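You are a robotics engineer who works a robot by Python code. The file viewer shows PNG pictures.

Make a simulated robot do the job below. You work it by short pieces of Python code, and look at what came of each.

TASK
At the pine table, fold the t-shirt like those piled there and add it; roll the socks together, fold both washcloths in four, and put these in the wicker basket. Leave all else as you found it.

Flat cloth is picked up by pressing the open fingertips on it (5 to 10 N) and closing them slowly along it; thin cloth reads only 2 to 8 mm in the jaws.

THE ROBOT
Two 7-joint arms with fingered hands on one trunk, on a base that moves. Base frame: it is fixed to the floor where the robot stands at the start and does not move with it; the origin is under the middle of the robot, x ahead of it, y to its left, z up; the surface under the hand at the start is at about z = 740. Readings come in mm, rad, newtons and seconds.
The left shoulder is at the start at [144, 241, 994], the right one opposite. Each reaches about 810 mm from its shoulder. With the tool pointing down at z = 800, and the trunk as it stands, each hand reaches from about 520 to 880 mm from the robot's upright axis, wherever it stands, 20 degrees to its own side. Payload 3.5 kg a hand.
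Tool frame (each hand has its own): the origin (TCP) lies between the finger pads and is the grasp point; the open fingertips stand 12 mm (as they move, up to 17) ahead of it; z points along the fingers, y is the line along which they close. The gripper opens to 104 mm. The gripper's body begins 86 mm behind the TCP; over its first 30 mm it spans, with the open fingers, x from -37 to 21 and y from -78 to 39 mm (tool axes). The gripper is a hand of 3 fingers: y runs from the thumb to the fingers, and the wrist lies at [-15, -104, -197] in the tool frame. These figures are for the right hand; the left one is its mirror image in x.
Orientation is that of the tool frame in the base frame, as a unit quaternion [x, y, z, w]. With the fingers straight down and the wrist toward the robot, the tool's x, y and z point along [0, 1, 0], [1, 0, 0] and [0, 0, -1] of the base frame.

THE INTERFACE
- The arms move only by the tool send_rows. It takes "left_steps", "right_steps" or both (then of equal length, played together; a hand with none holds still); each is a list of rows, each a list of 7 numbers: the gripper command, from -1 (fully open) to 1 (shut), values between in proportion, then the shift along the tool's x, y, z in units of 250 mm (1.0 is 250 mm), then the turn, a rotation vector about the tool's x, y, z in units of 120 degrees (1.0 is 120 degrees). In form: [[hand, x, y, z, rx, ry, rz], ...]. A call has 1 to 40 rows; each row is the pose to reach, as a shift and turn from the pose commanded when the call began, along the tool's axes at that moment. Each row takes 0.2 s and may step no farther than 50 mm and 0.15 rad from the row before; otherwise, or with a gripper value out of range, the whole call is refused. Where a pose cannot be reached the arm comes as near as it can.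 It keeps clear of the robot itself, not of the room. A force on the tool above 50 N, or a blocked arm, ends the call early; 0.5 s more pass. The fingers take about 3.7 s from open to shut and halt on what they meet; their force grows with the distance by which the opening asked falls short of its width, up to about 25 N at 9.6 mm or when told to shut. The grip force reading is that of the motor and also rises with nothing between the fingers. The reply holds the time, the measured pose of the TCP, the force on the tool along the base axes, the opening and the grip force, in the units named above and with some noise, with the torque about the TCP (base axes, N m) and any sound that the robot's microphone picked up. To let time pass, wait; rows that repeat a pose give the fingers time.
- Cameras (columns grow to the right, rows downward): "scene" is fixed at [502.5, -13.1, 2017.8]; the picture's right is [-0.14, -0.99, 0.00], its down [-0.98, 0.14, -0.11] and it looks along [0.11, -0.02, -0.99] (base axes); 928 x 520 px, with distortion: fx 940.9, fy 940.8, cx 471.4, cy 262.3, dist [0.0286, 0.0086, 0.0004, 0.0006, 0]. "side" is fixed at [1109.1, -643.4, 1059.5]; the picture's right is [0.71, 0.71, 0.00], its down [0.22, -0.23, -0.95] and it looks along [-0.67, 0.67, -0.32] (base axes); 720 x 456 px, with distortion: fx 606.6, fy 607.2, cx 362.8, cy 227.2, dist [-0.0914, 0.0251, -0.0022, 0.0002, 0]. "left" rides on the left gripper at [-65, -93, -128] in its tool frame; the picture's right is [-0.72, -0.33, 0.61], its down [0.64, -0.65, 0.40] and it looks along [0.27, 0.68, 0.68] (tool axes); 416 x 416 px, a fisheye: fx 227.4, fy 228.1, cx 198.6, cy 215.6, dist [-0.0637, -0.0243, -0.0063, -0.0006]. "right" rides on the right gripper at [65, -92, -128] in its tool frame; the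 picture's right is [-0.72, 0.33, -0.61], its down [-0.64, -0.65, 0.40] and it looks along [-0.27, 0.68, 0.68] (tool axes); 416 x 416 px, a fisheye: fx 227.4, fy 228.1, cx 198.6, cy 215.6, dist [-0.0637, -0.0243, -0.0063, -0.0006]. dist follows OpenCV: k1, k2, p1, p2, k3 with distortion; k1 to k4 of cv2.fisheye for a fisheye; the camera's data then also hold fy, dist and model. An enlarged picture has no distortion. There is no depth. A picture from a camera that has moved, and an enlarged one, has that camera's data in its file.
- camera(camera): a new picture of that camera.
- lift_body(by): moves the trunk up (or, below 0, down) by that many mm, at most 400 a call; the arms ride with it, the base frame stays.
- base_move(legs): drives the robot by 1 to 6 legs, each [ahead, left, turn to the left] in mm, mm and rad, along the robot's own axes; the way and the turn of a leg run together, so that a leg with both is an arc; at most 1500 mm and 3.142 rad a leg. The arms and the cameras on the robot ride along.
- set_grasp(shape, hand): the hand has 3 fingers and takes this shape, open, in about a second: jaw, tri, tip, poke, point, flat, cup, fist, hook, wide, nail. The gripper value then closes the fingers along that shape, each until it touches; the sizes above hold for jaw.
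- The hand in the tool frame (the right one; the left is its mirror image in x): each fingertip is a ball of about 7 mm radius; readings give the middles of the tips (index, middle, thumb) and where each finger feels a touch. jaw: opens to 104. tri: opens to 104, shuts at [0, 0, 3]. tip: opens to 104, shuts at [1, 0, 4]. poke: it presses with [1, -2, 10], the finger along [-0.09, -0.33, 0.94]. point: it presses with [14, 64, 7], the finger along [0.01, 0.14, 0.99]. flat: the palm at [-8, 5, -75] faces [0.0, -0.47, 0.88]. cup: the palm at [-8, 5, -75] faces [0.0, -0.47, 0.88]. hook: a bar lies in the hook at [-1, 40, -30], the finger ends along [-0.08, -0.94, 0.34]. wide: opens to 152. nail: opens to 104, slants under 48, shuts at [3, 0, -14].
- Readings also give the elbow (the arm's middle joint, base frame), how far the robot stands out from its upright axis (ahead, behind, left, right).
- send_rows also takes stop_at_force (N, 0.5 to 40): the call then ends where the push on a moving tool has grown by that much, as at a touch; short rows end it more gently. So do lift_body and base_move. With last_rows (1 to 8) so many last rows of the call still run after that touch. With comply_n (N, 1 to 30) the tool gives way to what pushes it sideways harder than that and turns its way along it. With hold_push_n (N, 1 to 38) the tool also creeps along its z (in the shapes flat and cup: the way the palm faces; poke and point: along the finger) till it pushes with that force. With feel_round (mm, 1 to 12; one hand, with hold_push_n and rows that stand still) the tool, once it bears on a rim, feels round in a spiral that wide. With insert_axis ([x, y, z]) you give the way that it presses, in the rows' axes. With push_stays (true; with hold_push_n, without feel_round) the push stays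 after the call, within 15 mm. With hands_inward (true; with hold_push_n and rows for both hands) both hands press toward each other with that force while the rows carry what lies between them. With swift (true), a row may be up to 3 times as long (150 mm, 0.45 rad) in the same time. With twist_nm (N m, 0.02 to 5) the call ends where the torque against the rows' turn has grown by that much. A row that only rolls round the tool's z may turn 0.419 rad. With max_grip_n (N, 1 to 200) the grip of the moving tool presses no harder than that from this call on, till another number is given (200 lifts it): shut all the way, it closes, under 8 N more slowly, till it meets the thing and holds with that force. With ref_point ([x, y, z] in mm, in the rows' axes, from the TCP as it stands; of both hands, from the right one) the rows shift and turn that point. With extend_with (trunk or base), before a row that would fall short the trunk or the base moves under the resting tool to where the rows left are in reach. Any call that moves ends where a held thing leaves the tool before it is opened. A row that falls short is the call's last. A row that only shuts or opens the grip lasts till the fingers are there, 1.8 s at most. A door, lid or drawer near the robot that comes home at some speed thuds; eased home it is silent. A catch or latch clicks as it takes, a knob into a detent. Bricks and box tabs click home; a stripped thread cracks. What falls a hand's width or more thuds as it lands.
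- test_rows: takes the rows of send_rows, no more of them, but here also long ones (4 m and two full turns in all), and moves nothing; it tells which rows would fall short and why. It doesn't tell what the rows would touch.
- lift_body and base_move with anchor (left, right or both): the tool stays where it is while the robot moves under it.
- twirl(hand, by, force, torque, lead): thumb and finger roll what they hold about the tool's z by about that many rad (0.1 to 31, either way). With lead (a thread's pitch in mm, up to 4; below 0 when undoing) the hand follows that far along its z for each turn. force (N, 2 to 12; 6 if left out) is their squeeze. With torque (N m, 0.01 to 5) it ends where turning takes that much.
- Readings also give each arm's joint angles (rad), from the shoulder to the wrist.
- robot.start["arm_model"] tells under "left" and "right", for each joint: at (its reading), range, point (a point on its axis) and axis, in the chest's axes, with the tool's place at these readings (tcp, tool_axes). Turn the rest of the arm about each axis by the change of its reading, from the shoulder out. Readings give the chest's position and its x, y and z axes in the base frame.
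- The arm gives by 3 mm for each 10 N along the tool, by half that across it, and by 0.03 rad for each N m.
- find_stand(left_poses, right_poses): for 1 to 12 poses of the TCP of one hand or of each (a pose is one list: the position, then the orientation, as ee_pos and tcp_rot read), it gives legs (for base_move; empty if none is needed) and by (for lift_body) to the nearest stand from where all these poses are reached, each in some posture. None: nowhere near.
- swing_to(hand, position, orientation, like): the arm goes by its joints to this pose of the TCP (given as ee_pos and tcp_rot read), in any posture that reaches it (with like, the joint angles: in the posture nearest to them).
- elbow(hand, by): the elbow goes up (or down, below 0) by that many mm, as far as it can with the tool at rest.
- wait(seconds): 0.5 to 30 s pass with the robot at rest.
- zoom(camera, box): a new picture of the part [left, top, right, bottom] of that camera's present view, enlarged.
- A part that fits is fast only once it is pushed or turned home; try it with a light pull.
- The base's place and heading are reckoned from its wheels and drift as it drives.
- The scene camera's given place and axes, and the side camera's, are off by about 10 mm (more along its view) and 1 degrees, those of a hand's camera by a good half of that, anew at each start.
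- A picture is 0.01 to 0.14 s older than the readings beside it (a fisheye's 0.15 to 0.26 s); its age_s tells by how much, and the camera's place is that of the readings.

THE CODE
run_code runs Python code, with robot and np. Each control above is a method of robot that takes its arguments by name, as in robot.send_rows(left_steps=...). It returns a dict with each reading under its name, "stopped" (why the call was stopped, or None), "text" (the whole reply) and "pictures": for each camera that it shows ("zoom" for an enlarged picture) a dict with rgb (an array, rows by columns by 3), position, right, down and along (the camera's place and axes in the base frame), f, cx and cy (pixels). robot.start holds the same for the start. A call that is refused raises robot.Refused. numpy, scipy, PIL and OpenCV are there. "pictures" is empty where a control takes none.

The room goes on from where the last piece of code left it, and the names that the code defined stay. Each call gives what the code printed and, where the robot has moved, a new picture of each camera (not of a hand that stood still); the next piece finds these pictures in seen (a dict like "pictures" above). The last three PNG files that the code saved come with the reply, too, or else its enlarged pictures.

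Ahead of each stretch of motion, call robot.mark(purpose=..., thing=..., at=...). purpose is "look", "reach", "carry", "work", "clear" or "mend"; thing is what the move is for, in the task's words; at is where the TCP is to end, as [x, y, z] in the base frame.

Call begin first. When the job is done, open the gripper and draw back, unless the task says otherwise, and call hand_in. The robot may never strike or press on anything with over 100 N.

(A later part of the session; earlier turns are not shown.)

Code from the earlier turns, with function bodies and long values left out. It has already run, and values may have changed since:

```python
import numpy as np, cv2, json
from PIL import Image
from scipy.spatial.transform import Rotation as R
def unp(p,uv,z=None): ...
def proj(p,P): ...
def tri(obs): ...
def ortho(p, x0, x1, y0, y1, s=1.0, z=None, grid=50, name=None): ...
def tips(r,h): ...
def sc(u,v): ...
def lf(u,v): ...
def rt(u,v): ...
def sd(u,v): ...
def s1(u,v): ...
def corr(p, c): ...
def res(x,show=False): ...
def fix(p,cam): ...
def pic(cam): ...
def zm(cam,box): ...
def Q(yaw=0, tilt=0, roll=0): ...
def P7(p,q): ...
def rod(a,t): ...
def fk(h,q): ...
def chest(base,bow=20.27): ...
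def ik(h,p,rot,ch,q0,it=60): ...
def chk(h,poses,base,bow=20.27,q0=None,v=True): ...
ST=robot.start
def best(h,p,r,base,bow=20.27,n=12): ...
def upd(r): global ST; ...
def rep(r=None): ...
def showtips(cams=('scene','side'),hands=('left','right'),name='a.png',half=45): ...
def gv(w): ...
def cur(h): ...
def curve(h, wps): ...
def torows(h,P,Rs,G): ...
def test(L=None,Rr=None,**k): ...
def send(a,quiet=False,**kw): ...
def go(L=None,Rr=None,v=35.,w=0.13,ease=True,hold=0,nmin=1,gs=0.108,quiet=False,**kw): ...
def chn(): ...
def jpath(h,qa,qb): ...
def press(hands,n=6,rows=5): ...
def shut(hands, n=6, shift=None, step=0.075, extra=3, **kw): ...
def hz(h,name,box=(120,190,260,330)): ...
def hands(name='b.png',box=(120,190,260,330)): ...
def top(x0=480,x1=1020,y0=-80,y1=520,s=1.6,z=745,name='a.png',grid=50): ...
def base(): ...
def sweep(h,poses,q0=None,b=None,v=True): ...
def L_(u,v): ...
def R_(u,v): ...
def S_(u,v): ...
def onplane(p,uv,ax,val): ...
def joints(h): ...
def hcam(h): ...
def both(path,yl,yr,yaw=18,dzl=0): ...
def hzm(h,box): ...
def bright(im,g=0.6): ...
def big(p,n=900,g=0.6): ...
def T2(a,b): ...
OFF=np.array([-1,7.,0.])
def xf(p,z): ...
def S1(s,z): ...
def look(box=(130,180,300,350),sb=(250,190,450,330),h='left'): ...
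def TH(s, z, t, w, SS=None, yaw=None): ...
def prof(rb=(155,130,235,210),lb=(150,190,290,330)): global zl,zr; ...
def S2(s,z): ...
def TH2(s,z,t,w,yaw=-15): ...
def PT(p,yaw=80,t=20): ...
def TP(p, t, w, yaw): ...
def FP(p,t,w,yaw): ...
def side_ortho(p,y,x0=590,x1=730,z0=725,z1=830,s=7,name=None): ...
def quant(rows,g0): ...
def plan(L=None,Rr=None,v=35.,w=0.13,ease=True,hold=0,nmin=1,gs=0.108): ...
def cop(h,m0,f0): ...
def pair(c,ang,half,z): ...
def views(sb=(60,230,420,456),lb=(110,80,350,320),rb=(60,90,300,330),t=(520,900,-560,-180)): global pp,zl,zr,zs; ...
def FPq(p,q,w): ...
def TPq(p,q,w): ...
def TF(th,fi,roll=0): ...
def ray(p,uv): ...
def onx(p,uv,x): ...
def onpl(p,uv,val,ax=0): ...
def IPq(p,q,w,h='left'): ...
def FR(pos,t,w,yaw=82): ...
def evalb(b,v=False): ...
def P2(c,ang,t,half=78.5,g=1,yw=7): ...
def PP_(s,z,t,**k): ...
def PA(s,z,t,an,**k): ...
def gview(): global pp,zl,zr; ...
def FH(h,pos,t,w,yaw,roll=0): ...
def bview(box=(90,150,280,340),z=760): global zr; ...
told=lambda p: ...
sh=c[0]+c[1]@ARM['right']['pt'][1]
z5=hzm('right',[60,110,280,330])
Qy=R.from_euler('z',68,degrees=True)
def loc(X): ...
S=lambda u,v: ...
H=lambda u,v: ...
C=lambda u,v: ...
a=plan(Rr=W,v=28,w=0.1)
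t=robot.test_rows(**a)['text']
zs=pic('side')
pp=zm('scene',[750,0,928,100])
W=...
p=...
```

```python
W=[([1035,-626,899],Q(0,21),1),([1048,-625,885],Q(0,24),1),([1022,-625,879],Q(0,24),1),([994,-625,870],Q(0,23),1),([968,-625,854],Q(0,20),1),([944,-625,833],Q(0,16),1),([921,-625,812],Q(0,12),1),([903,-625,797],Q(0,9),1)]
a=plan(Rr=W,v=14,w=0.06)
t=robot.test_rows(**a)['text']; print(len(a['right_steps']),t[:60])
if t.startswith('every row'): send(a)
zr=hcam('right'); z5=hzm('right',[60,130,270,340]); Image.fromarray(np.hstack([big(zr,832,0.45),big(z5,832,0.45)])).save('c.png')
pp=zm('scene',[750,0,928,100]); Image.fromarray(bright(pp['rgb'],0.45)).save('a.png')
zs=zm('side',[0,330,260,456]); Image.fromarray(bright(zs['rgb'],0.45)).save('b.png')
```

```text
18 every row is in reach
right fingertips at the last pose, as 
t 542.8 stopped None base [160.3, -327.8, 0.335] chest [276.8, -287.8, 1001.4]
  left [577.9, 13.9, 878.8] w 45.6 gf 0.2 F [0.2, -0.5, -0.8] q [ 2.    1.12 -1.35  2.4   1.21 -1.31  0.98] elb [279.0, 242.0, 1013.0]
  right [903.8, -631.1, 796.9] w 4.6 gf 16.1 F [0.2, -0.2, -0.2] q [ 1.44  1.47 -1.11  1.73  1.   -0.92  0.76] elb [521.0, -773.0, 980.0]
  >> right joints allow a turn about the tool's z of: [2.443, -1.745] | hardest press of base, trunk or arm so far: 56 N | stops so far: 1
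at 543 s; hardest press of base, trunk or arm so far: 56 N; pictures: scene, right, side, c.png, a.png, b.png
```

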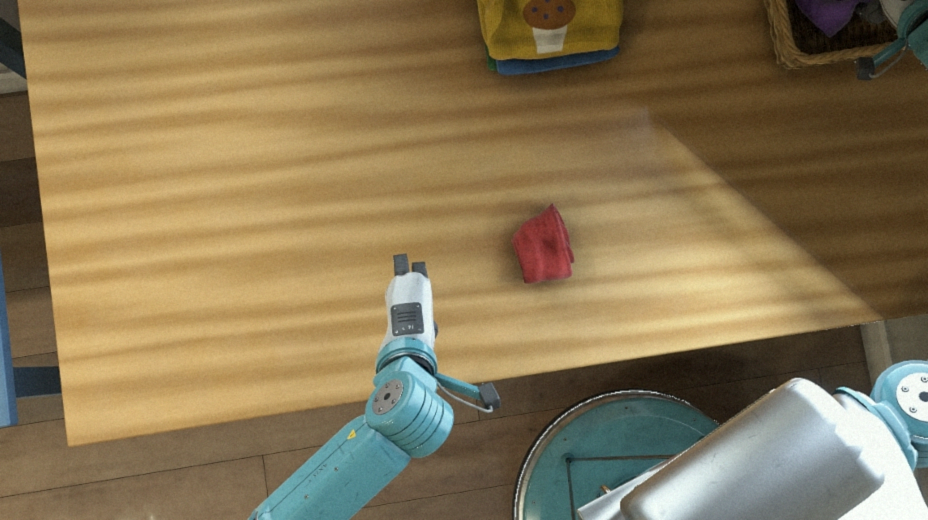

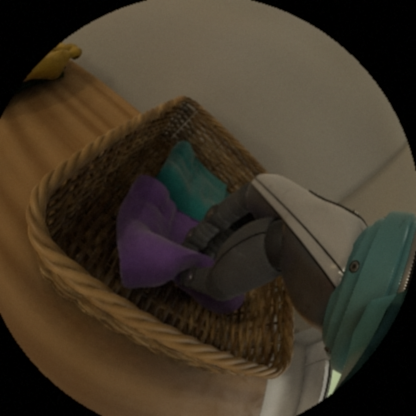

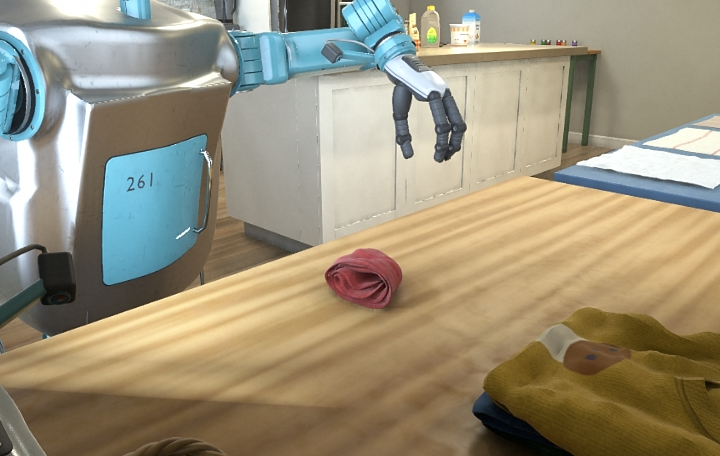

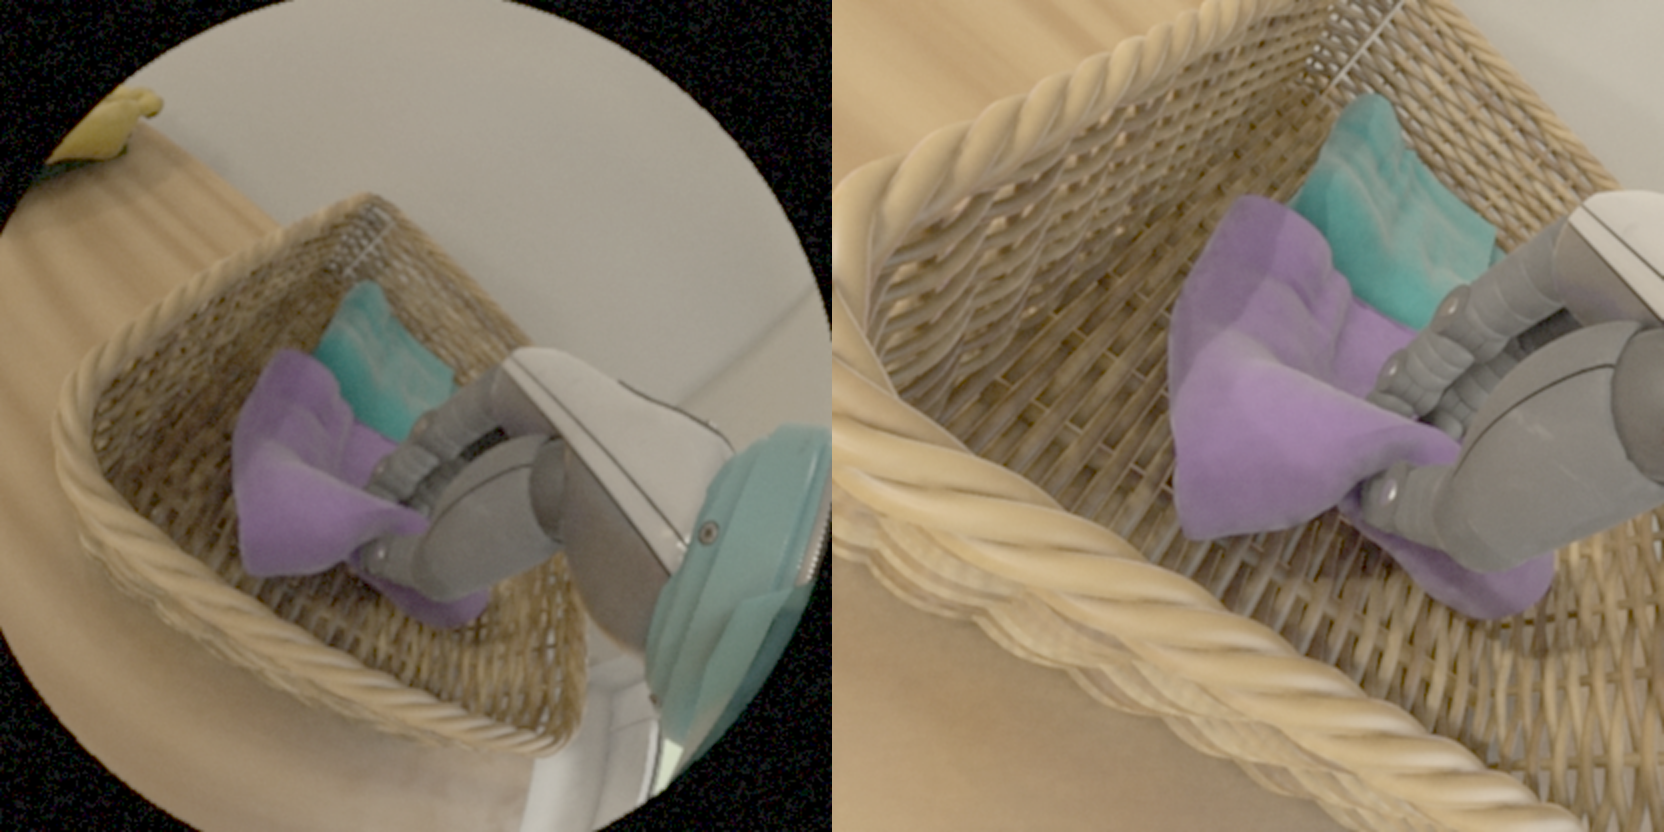

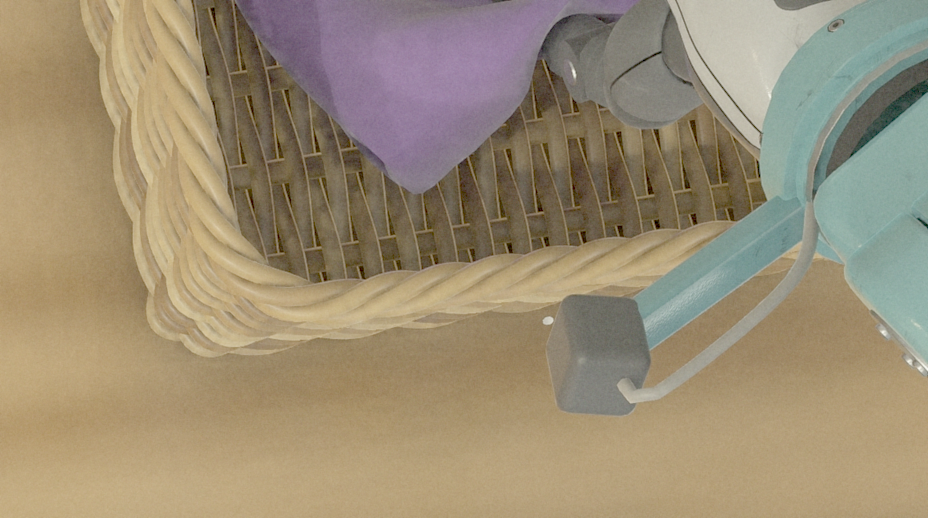

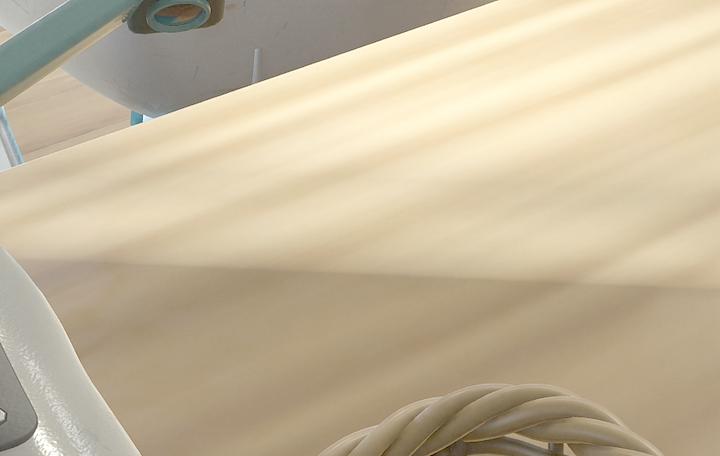

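```python
rep()
zr=hcam('right'); z5=hzm('right',[60,130,270,340]); pp=zm('scene',[750,0,928,100])
H=lambda u,v:(z5,[u*416/832,v*416/832])
print('spine left',tri([H(1185-832,538),(pp,[417,193])]))
for n,uv in [('end left',(1250-832,198)),('end mid',(1355-832,298)),('end right',(1412-832,328)),('left edge',(1170-832,330)),('spine right',(1500-832,617))]:
    print(n,[np.round(onpl(z5,[[uv[0]/2,uv[1]/2]],z,2)[0]) for z in (755,770,785,795)])
ortho(z5,830,1150,-740,-500,3,775,20,'a.png'); Image.fromarray(bright(np.array(Image.open('a.png')),0.45)).save('a.png')
```

```text
t 542.8 stopped None base [160.3, -327.8, 0.335] chest [276.8, -287.8, 1001.4]
  left [577.9, 13.9, 878.8] w 45.6 gf 0.2 F [0.2, -0.5, -0.8] q [ 2.    1.12 -1.35  2.4   1.21 -1.31  0.98] elb [279.0, 242.0, 1013.0]
  right [903.8, -631.1, 796.9] w 4.6 gf 16.1 F [0.2, -0.2, -0.2] q [ 1.44  1.47 -1.11  1.73  1.   -0.92  0.76] elb [521.0, -773.0, 980.0]
spine left (array([ 877.434, -598.093,  744.915]), [1.2, 1.2])
end left [array([1005., -550.,  755.]), array([ 985., -550.,  770.]), array([ 966., -551.,  785.]), array([ 953., -551.,  795.])]
end mid [array([ 999., -608.,  755.]), array([ 980., -604.,  770.]), array([ 961., -599.,  785.]), array([ 948., -596.,  795.])]
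end right [array([1009., -638.,  755.]), array([ 990., -631.,  770.]), array([ 970., -624.,  785.]), array([ 956., -619.,  795.])]
left edge [array([ 926., -559.,  755.]), array([ 914., -559.,  770.]), array([ 901., -559.,  785.]), array([ 893., -559.,  795.])]
spine right [array([ 912., -712.,  755.]), array([ 901., -698.,  770.]), array([ 890., -684.,  785.]), array([ 882., -674.,  795.])]
at 543 s; hardest press of base, trunk or arm so far: 56 N; pictures: a.png
```

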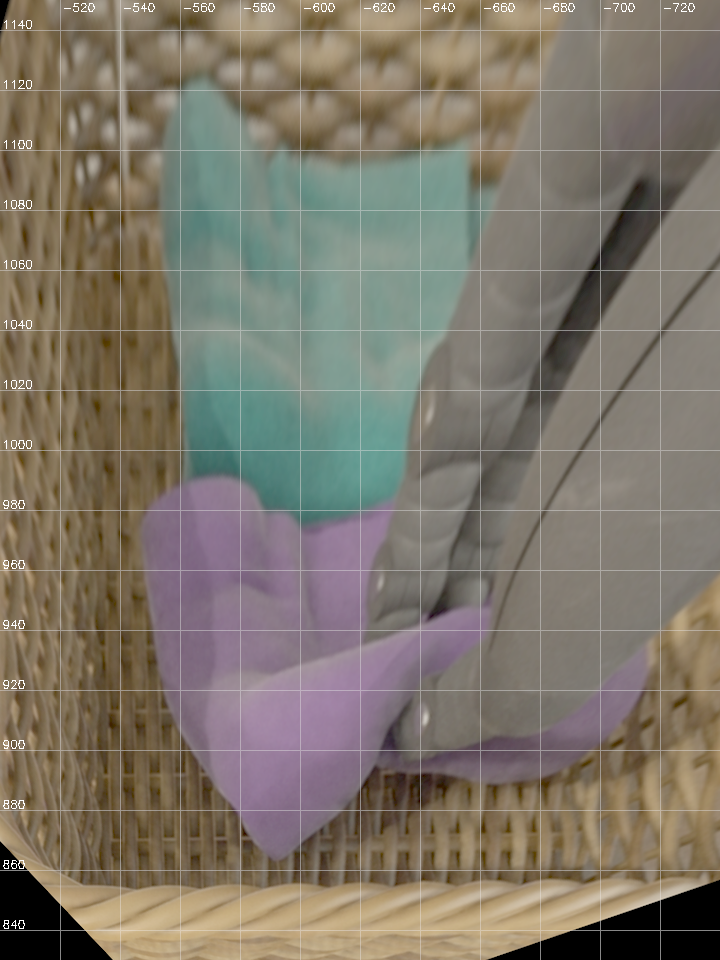

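```python
robot.mark(purpose='carry',thing='purple washcloth',at=told([901,-625,779]))
go(Rr=[([901,-625,779],Q(0,4),1)],v=8,w=0.04)
robot.mark(purpose='clear',thing='purple washcloth',at=told([890,-620,870]))
W=[([903,-625,779],Q(0,4),gv(18)),([905,-625,782],Q(0,4),gv(30)),([900,-625,802],Q(0,4),gv(34)),([890,-624,828],Q(0,5),gv(36)),([890,-620,870],Q(0,6),gv(40))]
a=plan(Rr=W,v=14,gs=0.085)
t=robot.test_rows(**a)['text']; print(len(a['right_steps']),t[:60])
if t.startswith('every row'): send(a)
zr=hcam('right'); z5=hzm('right',[50,170,250,370]); Image.fromarray(np.hstack([big(zr,832,0.45),big(z5,832,0.45)])).save('c.png')
pp=zm('scene',[750,0,928,100]); Image.fromarray(bright(pp['rgb'],0.45)).save('b.png')
ortho(z5,830,1150,-740,-500,3,768,20,'a.png'); Image.fromarray(bright(np.array(Image.open('a.png')),0.45)).save('a.png')
```

```text
t 543.9 stopped None base [160.3, -327.8, 0.335] chest [276.6, -287.7, 1001.4]
  left [577.7, 13.9, 878.9] w 45.6 gf 0.1 F [0.3, -0.4, -0.6] q [ 2.    1.12 -1.35  2.4   1.21 -1.31  0.98] elb [279.0, 242.0, 1013.0]
  right [902.1, -631.3, 780.0] w 4.4 gf 15.7 F [0.0, 0.8, 0.9] q [ 1.44  1.43 -1.11  1.66  1.08 -0.96  0.68] elb [531.0, -766.0, 974.0]
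  >> right joints allow a turn about the tool's z of: [2.269, -1.571] | hardest press of base, trunk or arm so far: 56 N | stops so far: 1
15 every row is in reach
right fingertips at the last pose, as 
t 547.3 stopped None base [160.3, -327.8, 0.335] chest [276.7, -287.7, 1001.4]
  left [577.8, 13.9, 878.8] w 45.6 gf 0.1 F [0.3, -0.5, -0.4] q [ 2.    1.12 -1.35  2.4   1.21 -1.31  0.98] elb [279.0, 242.0, 1013.0]
  right [891.2, -626.7, 869.3] w 39.5 gf 0.1 F [0.4, -0.1, -1.1] q [ 1.56  1.45 -0.98  1.73  1.14 -1.18  0.63] elb [526.0, -770.0, 989.0]
  >> right joints allow a turn about the tool's z of: [2.443, -1.745] | hardest press of base, trunk or arm so far: 56 N | stops so far: 1
at 547 s; hardest press of base, trunk or arm so far: 56 N; pictures: scene, right, side, c.png, b.png, a.png
```

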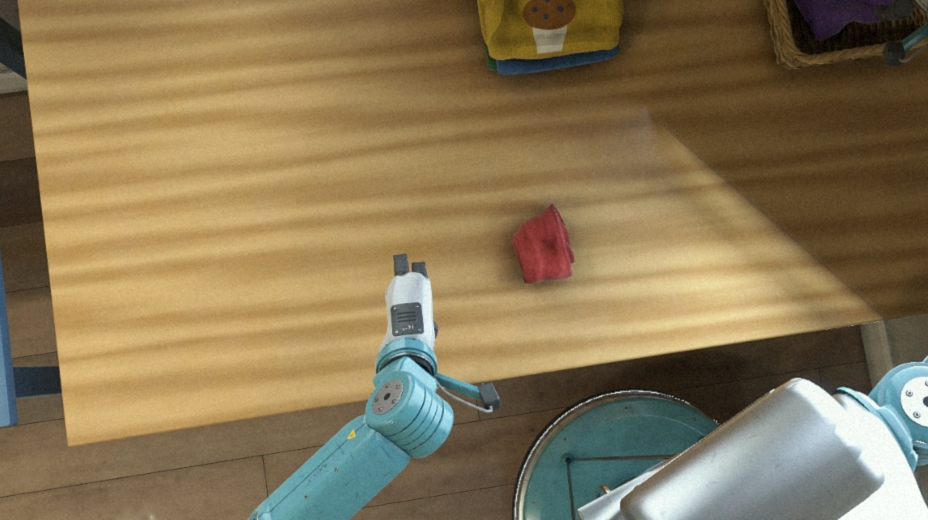

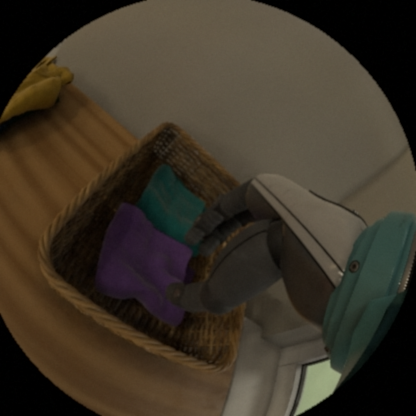

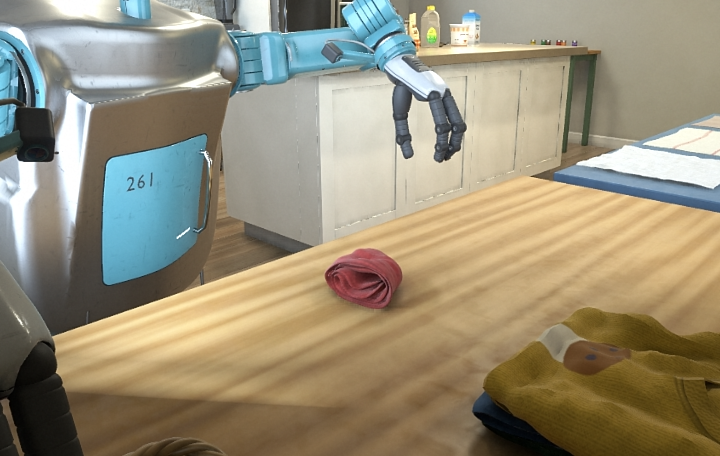

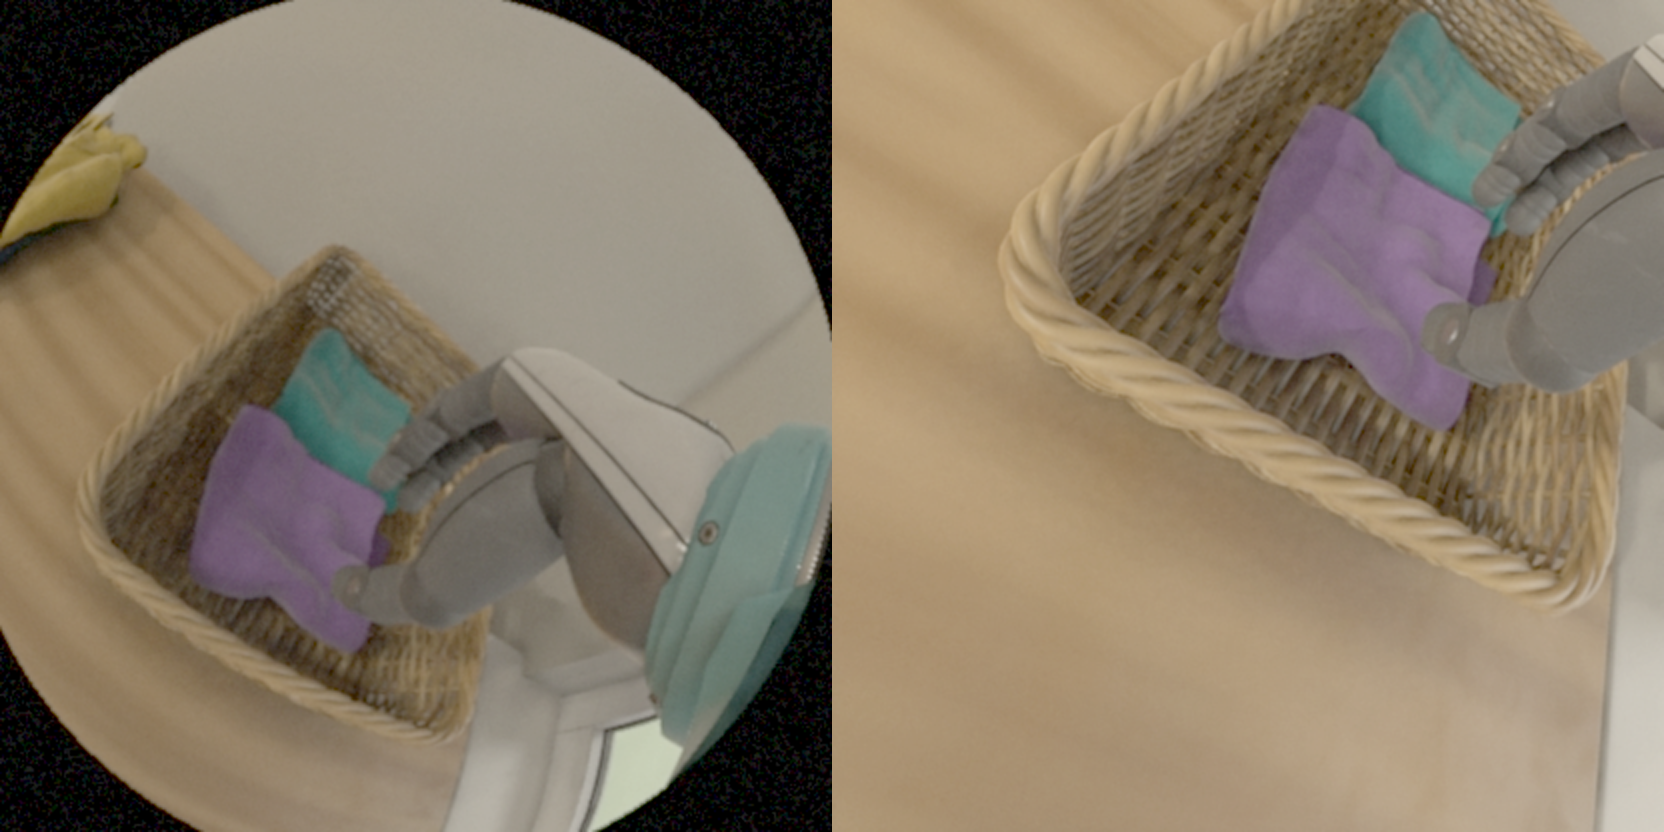

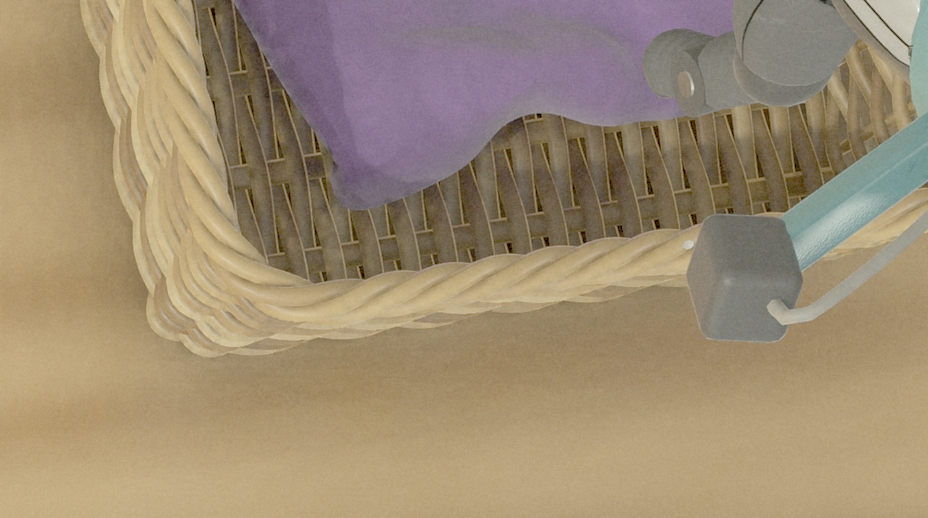

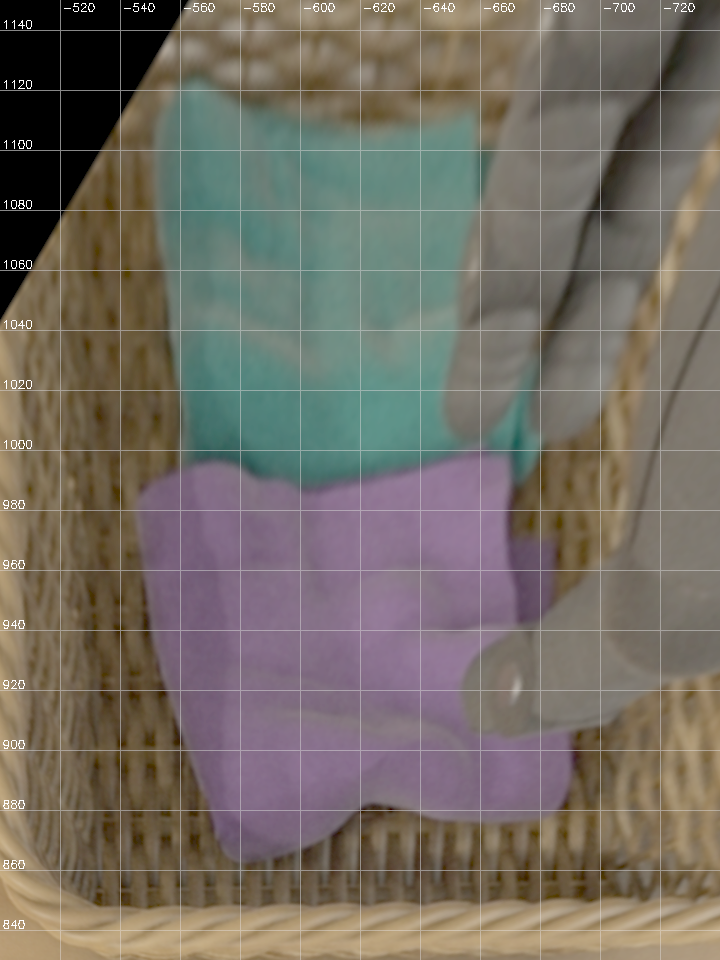

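```python
pp=zm('scene',[480,180,620,300]); ortho(pp,560,720,-240,-70,5,765,10,'a.png'); Image.fromarray(bright(np.array(Image.open('a.png')),0.7)).save('a.png')
zs=zm('side',[305,235,425,320]); Image.fromarray(cv2.resize(bright(zs['rgb'],0.9),None,fx=1.6,fy=1.6,interpolation=cv2.INTER_CUBIC)).save('b.png')
zl=hcam('left'); 
c_=proj(zl,np.array([[635,-153,765.]]))[0]; print(c_)
z6=hzm('left',[c_[0]-60,c_[1]-60,c_[0]+60,c_[1]+60]); Image.fromarray(np.hstack([big(zl,832,0.6),big(z6,832,0.6)])).save('c.png')
for yaw in (0,12,25):
  for t in (0,12):
    print(yaw,t); sweep('right',[(np.array([800,-450,900.]),Q(yaw,t)),(np.array([700,-280,880.]),Q(yaw,t)),(np.array([635,-153,850.]),Q(yaw,t)),(np.array([635,-153,755.]),Q(yaw,t))])
```

```text
[334.969 166.629]
0 0
  right [ 800. -450.  900.] [] err 0 margin 0.39 j6 elbow [ 590. -711. 1016.] q [ 2.02  1.18 -1.32  2.09  1.17 -1.62  1.17]
  right [ 700. -280.  880.] [] err 0 margin 0.32 j4 elbow [ 647. -569. 1100.] q [ 2.36  0.62 -1.73  2.19  1.3  -1.64  1.87]
  right [ 635. -153.  850.] [] err 0 margin 0.39 j6 elbow [ 635. -418. 1118.] q [ 2.36  0.11 -1.78  1.95  1.38 -1.61  2.14]
  right [ 635. -153.  755.] [] err 0 margin 0.39 j6 elbow [ 653. -403. 1043.] q [ 2.11  0.08 -1.88  1.95  1.12 -1.62  2.24]
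0 12
  right [ 800. -450.  900.] [] err 0 margin 0.24 j4 elbow [ 578. -724.  999.] q [ 1.88  1.24 -1.22  2.27  0.93 -1.59  1.26]
  right [ 700. -280.  880.] [] err 0 margin 0.19 j4 elbow [ 646. -553. 1111.] q [ 2.4   0.56 -1.81  2.33  1.12 -1.72  2.05]
  right [ 635. -153.  850.] [] err 0 margin 0.31 j6 elbow [ 620. -393. 1129.] q [ 2.41  0.01 -1.85  2.03  1.26 -1.7   2.3 ]
  right [ 635. -153.  755.] [] err 0 margin 0.26 j6 elbow [ 641. -373. 1045.] q [ 2.13 -0.03 -1.96  2.    1.   -1.75  2.4 ]
12 0
  right [ 800. -450.  900.] [] err 0 margin 0.44 j4 elbow [ 581. -721. 1004.] q [ 1.91  1.23 -1.19  2.07  1.22 -1.51  0.92]
  right [ 700. -280.  880.] [] err 0 margin 0.28 j4 elbow [ 649. -592. 1076.] q [ 2.26  0.71 -1.63  2.23  1.23 -1.59  1.63]
  right [ 635. -153.  850.] [] err 0 margin 0.44 j6 elbow [ 647. -440. 1103.] q [ 2.31  0.19 -1.73  2.02  1.27 -1.56  1.96]
  right [ 635. -153.  755.] [] err 0 margin 0.44 j6 elbow [ 663. -427. 1028.] q [ 2.06  0.17 -1.84  2.03  0.99 -1.57  2.04]
12 12
  right [ 800. -450.  900.] [] err 0 margin 0.26 j4 elbow [ 558. -741.  989.] q [ 1.72  1.32 -1.05  2.25  1.01 -1.4   1.02]
  right [ 700. -280.  880.] [] err 0 margin 0.12 j4 elbow [ 650. -590. 1074.] q [ 2.26  0.7  -1.68  2.39  0.99 -1.66  1.79]
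  right [ 635. -153.  850.] [] err 0 margin 0.36 j6 elbow [ 639. -422. 1112.] q [ 2.34  0.13 -1.8   2.13  1.1  -1.65  2.14]
  right [ 635. -153.  755.] [] err 0 margin 0.30 j6 elbow [ 657. -406. 1025.] q [ 2.06  0.09 -1.92  2.11  0.81 -1.71  2.21]
25 0
  right [ 800. -450.  900.] [] err 0 margin 0.48 j4 elbow [ 573. -728.  995.] q [ 1.82  1.26 -1.08  2.03  1.32 -1.41  0.64]
  right [ 700. -280.  880.] [] err 0 margin 0.26 j4 elbow [ 648. -614. 1048.] q [ 2.15  0.79 -1.5   2.25  1.21 -1.51  1.36]
  right [ 635. -153.  850.] [] err 0 margin 0.43 j4 elbow [ 659. -465. 1081.] q [ 2.23  0.29 -1.67  2.08  1.18 -1.5   1.72]
  right [ 635. -153.  755.] [] err 0 margin 0.43 j4 elbow [ 670. -456. 1006.] q [ 1.98  0.27 -1.77  2.08  0.89 -1.5   1.79]
25 12
  right [ 800. -450.  900.] [] err 0 margin 0.32 j4 elbow [ 540. -754.  988.] q [ 1.62  1.39 -0.95  2.2   1.17 -1.2   0.73]
  right [ 700. -280.  880.] [] err 0 margin 0.09 j4 elbow [ 646. -624. 1028.] q [ 2.06  0.84 -1.48  2.42  0.93 -1.55  1.47]
  right [ 635. -153.  850.] [] err 0 margin 0.29 j4 elbow [ 658. -458. 1081.] q [ 2.23  0.26 -1.73  2.22  0.94 -1.59  1.9 ]
  right [ 635. -153.  755.] [] err 0 margin 0.32 j4 elbow [ 670. -449.  991.] q [ 1.94  0.25 -1.84  2.2   0.61 -1.64  1.92]
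at 547 s; hardest press of base, trunk or arm so far: 56 N; pictures: a.png, b.png, c.png
```

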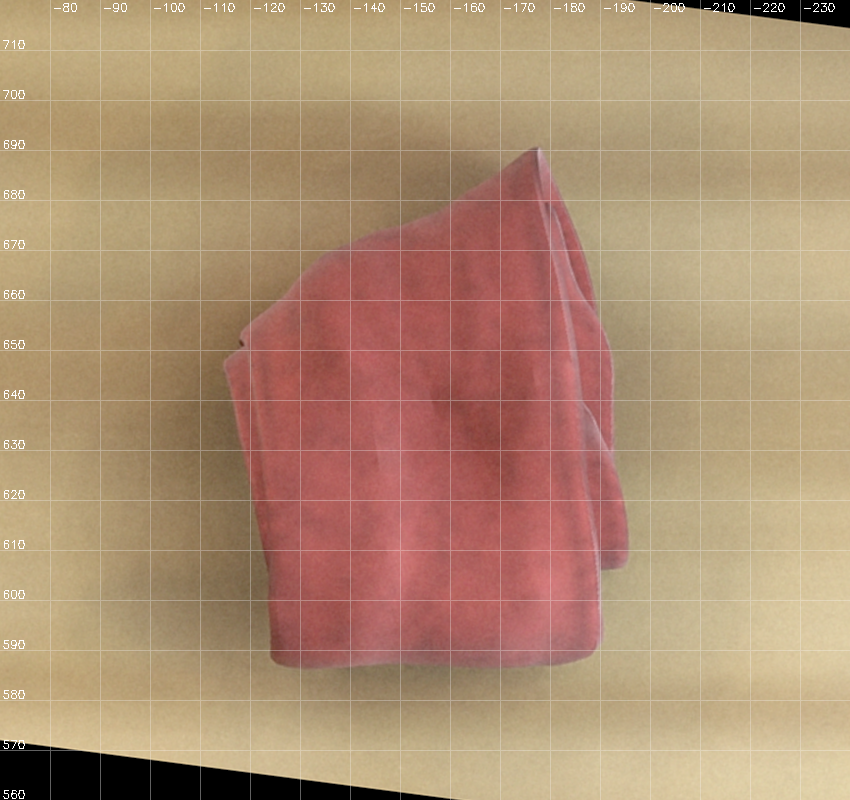

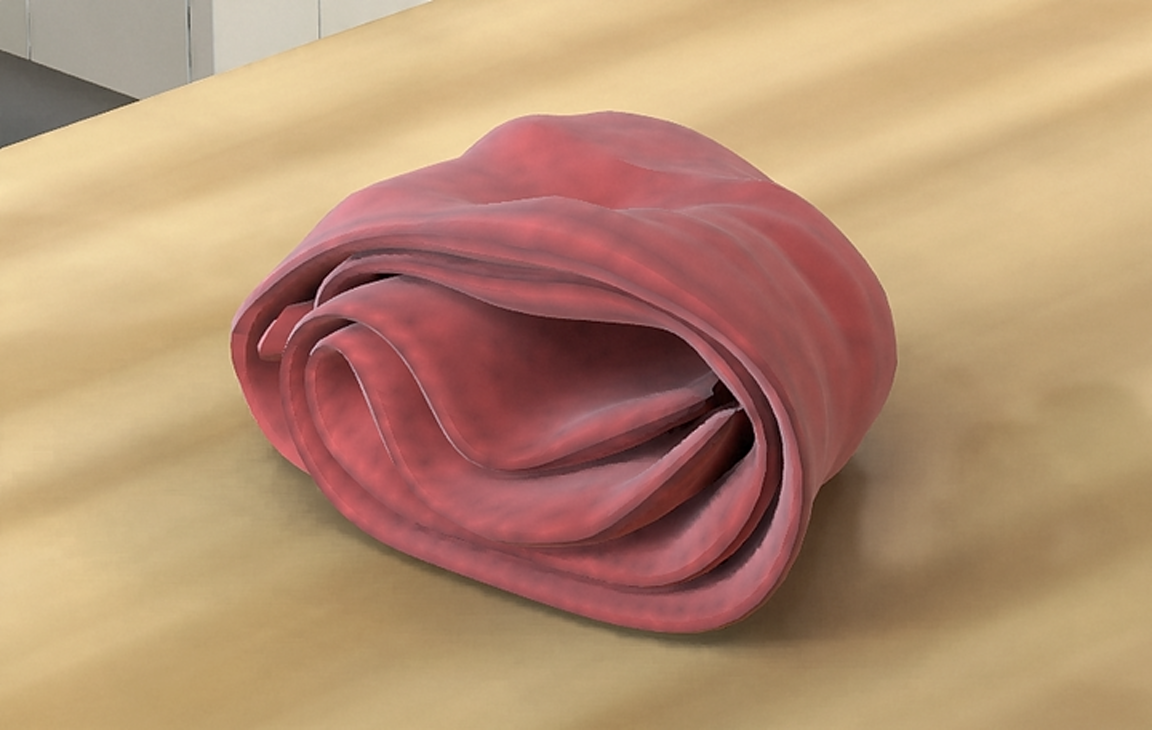

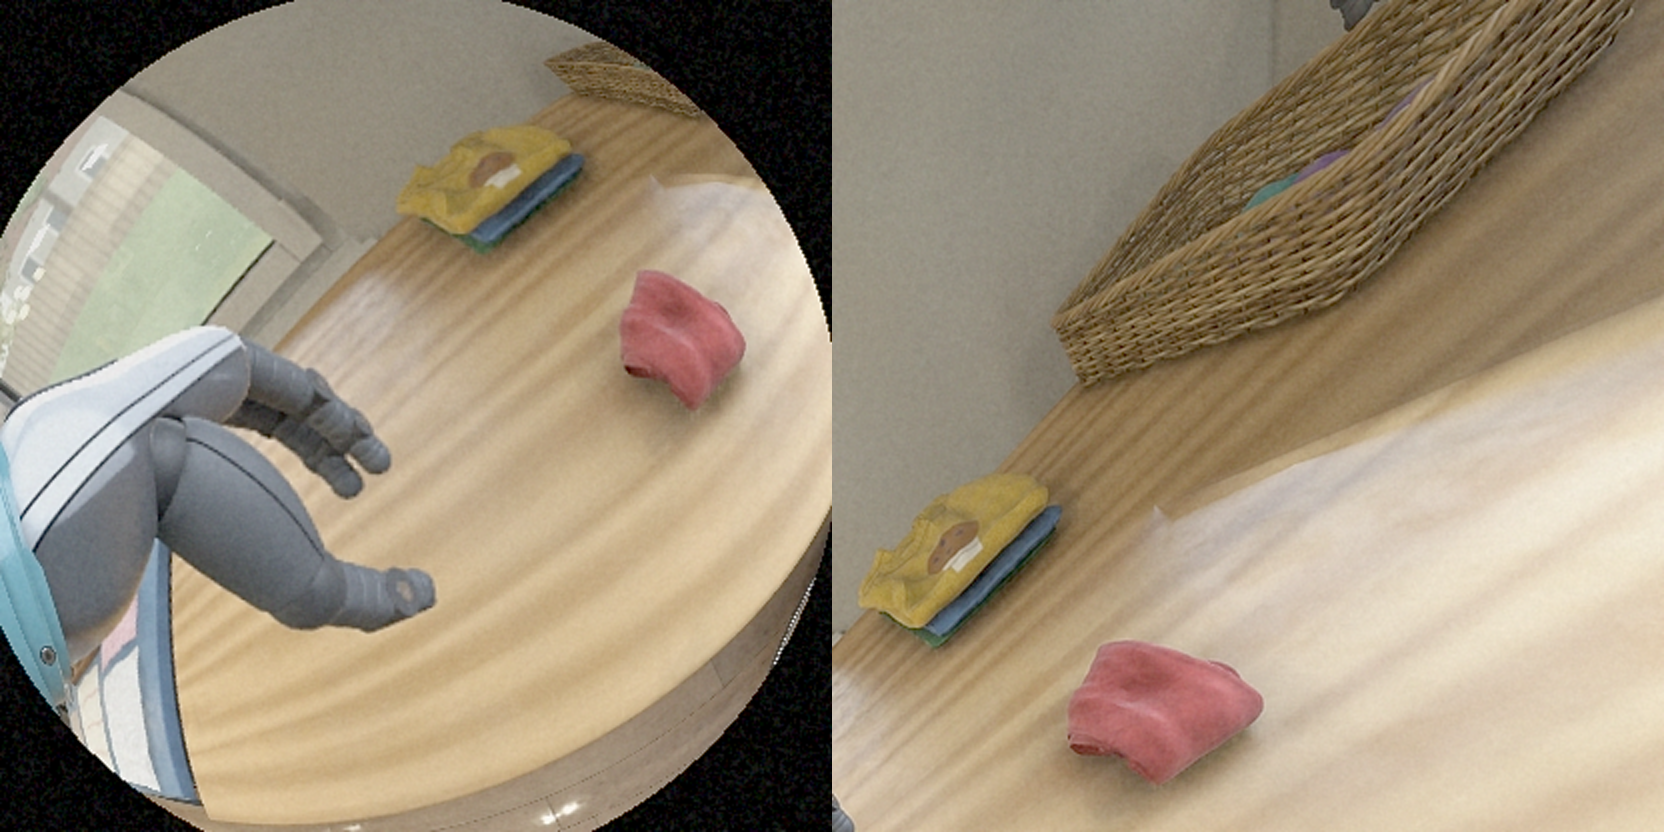

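```python
W=[([870,-580,900],Q(3,3),gv(52)),([790,-420,905],Q(8,-2),gv(76)),([715,-265,875],Q(10,-4),gv(100)),([640,-162,840],Q(10,-2),-1),([631,-154,812],Q(10,0),-1)]
sweep('right',[w[:2] for w in W])
a=plan(Rr=W,v=38)
t=robot.test_rows(**a)['text']; print(len(a['right_steps']),t[:300])
robot.mark(purpose='reach',thing='rolled socks',at=told([631,-154,754]))
if t.startswith('every row'): send(a)
print(np.round(tips(ST,'right')+OFF,1))
zr=hcam('right'); z5=hzm('right',[90,190,240,340]); Image.fromarray(np.hstack([big(zr,832,0.6),big(z5,832,0.6)])).save('c.png')
zs=zm('side',[270,170,460,320]); Image.fromarray(cv2.resize(bright(zs['rgb'],0.8),None,fx=1.6,fy=1.6,interpolation=cv2.INTER_CUBIC)).save('b.png')
pp=zm('scene',[750,0,928,100]); Image.fromarray(bright(pp['rgb'],0.45)).save('a.png')
```

```text
right [ 870 -580  900] [] err 0 margin 0.64 j6 elbow [ 542. -752.  992.] q [ 1.7   1.38 -1.    1.78  1.19 -1.37  0.64]
  right [ 790 -420  905] [] err 0 margin 0.43 j6 elbow [ 600. -699. 1024.] q [ 2.07  1.12 -1.35  2.07  1.24 -1.58  1.09]
  right [ 715 -265  875] [] err 0 margin 0.42 j4 elbow [ 654. -574. 1076.] q [ 2.25  0.65 -1.64  2.09  1.29 -1.56  1.59]
  right [ 640 -162  840] [] err 0 margin 0.45 j6 elbow [ 651. -447. 1097.] q [ 2.29  0.22 -1.75  2.02  1.28 -1.56  1.96]
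  right [ 631 -154  812] [] err 0 margin 0.44 j6 elbow [ 652. -429. 1082.] q [ 2.24  0.16 -1.79  2.04  1.19 -1.57  2.05]
18 every row is in reach
right fingertips at the last pose, as now bent (base frame): [[657.0, -151.0, 807.0], [660.0, -168.0, 807.0], [605.0, -166.0, 808.0]]
t 551.4 stopped None base [160.3, -327.8, 0.335] chest [276.7, -287.7, 1001.3]
  left [577.8, 13.9, 878.9] w 45.6 gf 0.0 F [0.1, -0.5, -0.4] q [ 2.    1.12 -1.35  2.4   1.21 -1.31  0.98] elb [279.0, 242.0, 1013.0]
  right [631.6, -161.1, 810.5] w 97.2 gf 0.1 F [0.1, 0.2, 0.0] q [ 2.03  0.18 -1.62  2.03  1.07 -1.77  1.96] elb [665.0, -438.0, 1026.0]
  >> right joints allow a turn about the tool's z of: [1.396, -4.363] | hardest press of base, trunk or arm so far: 56 N | stops so far: 1
[[ 687.1 -138.   807.2]
 [ 690.2 -155.4  806.5]
 [ 572.8 -164.3  808.2]]
at 555 s; hardest press of base, trunk or arm so far: 56 N; pictures: scene, right, side, c.png, b.png, a.png
```

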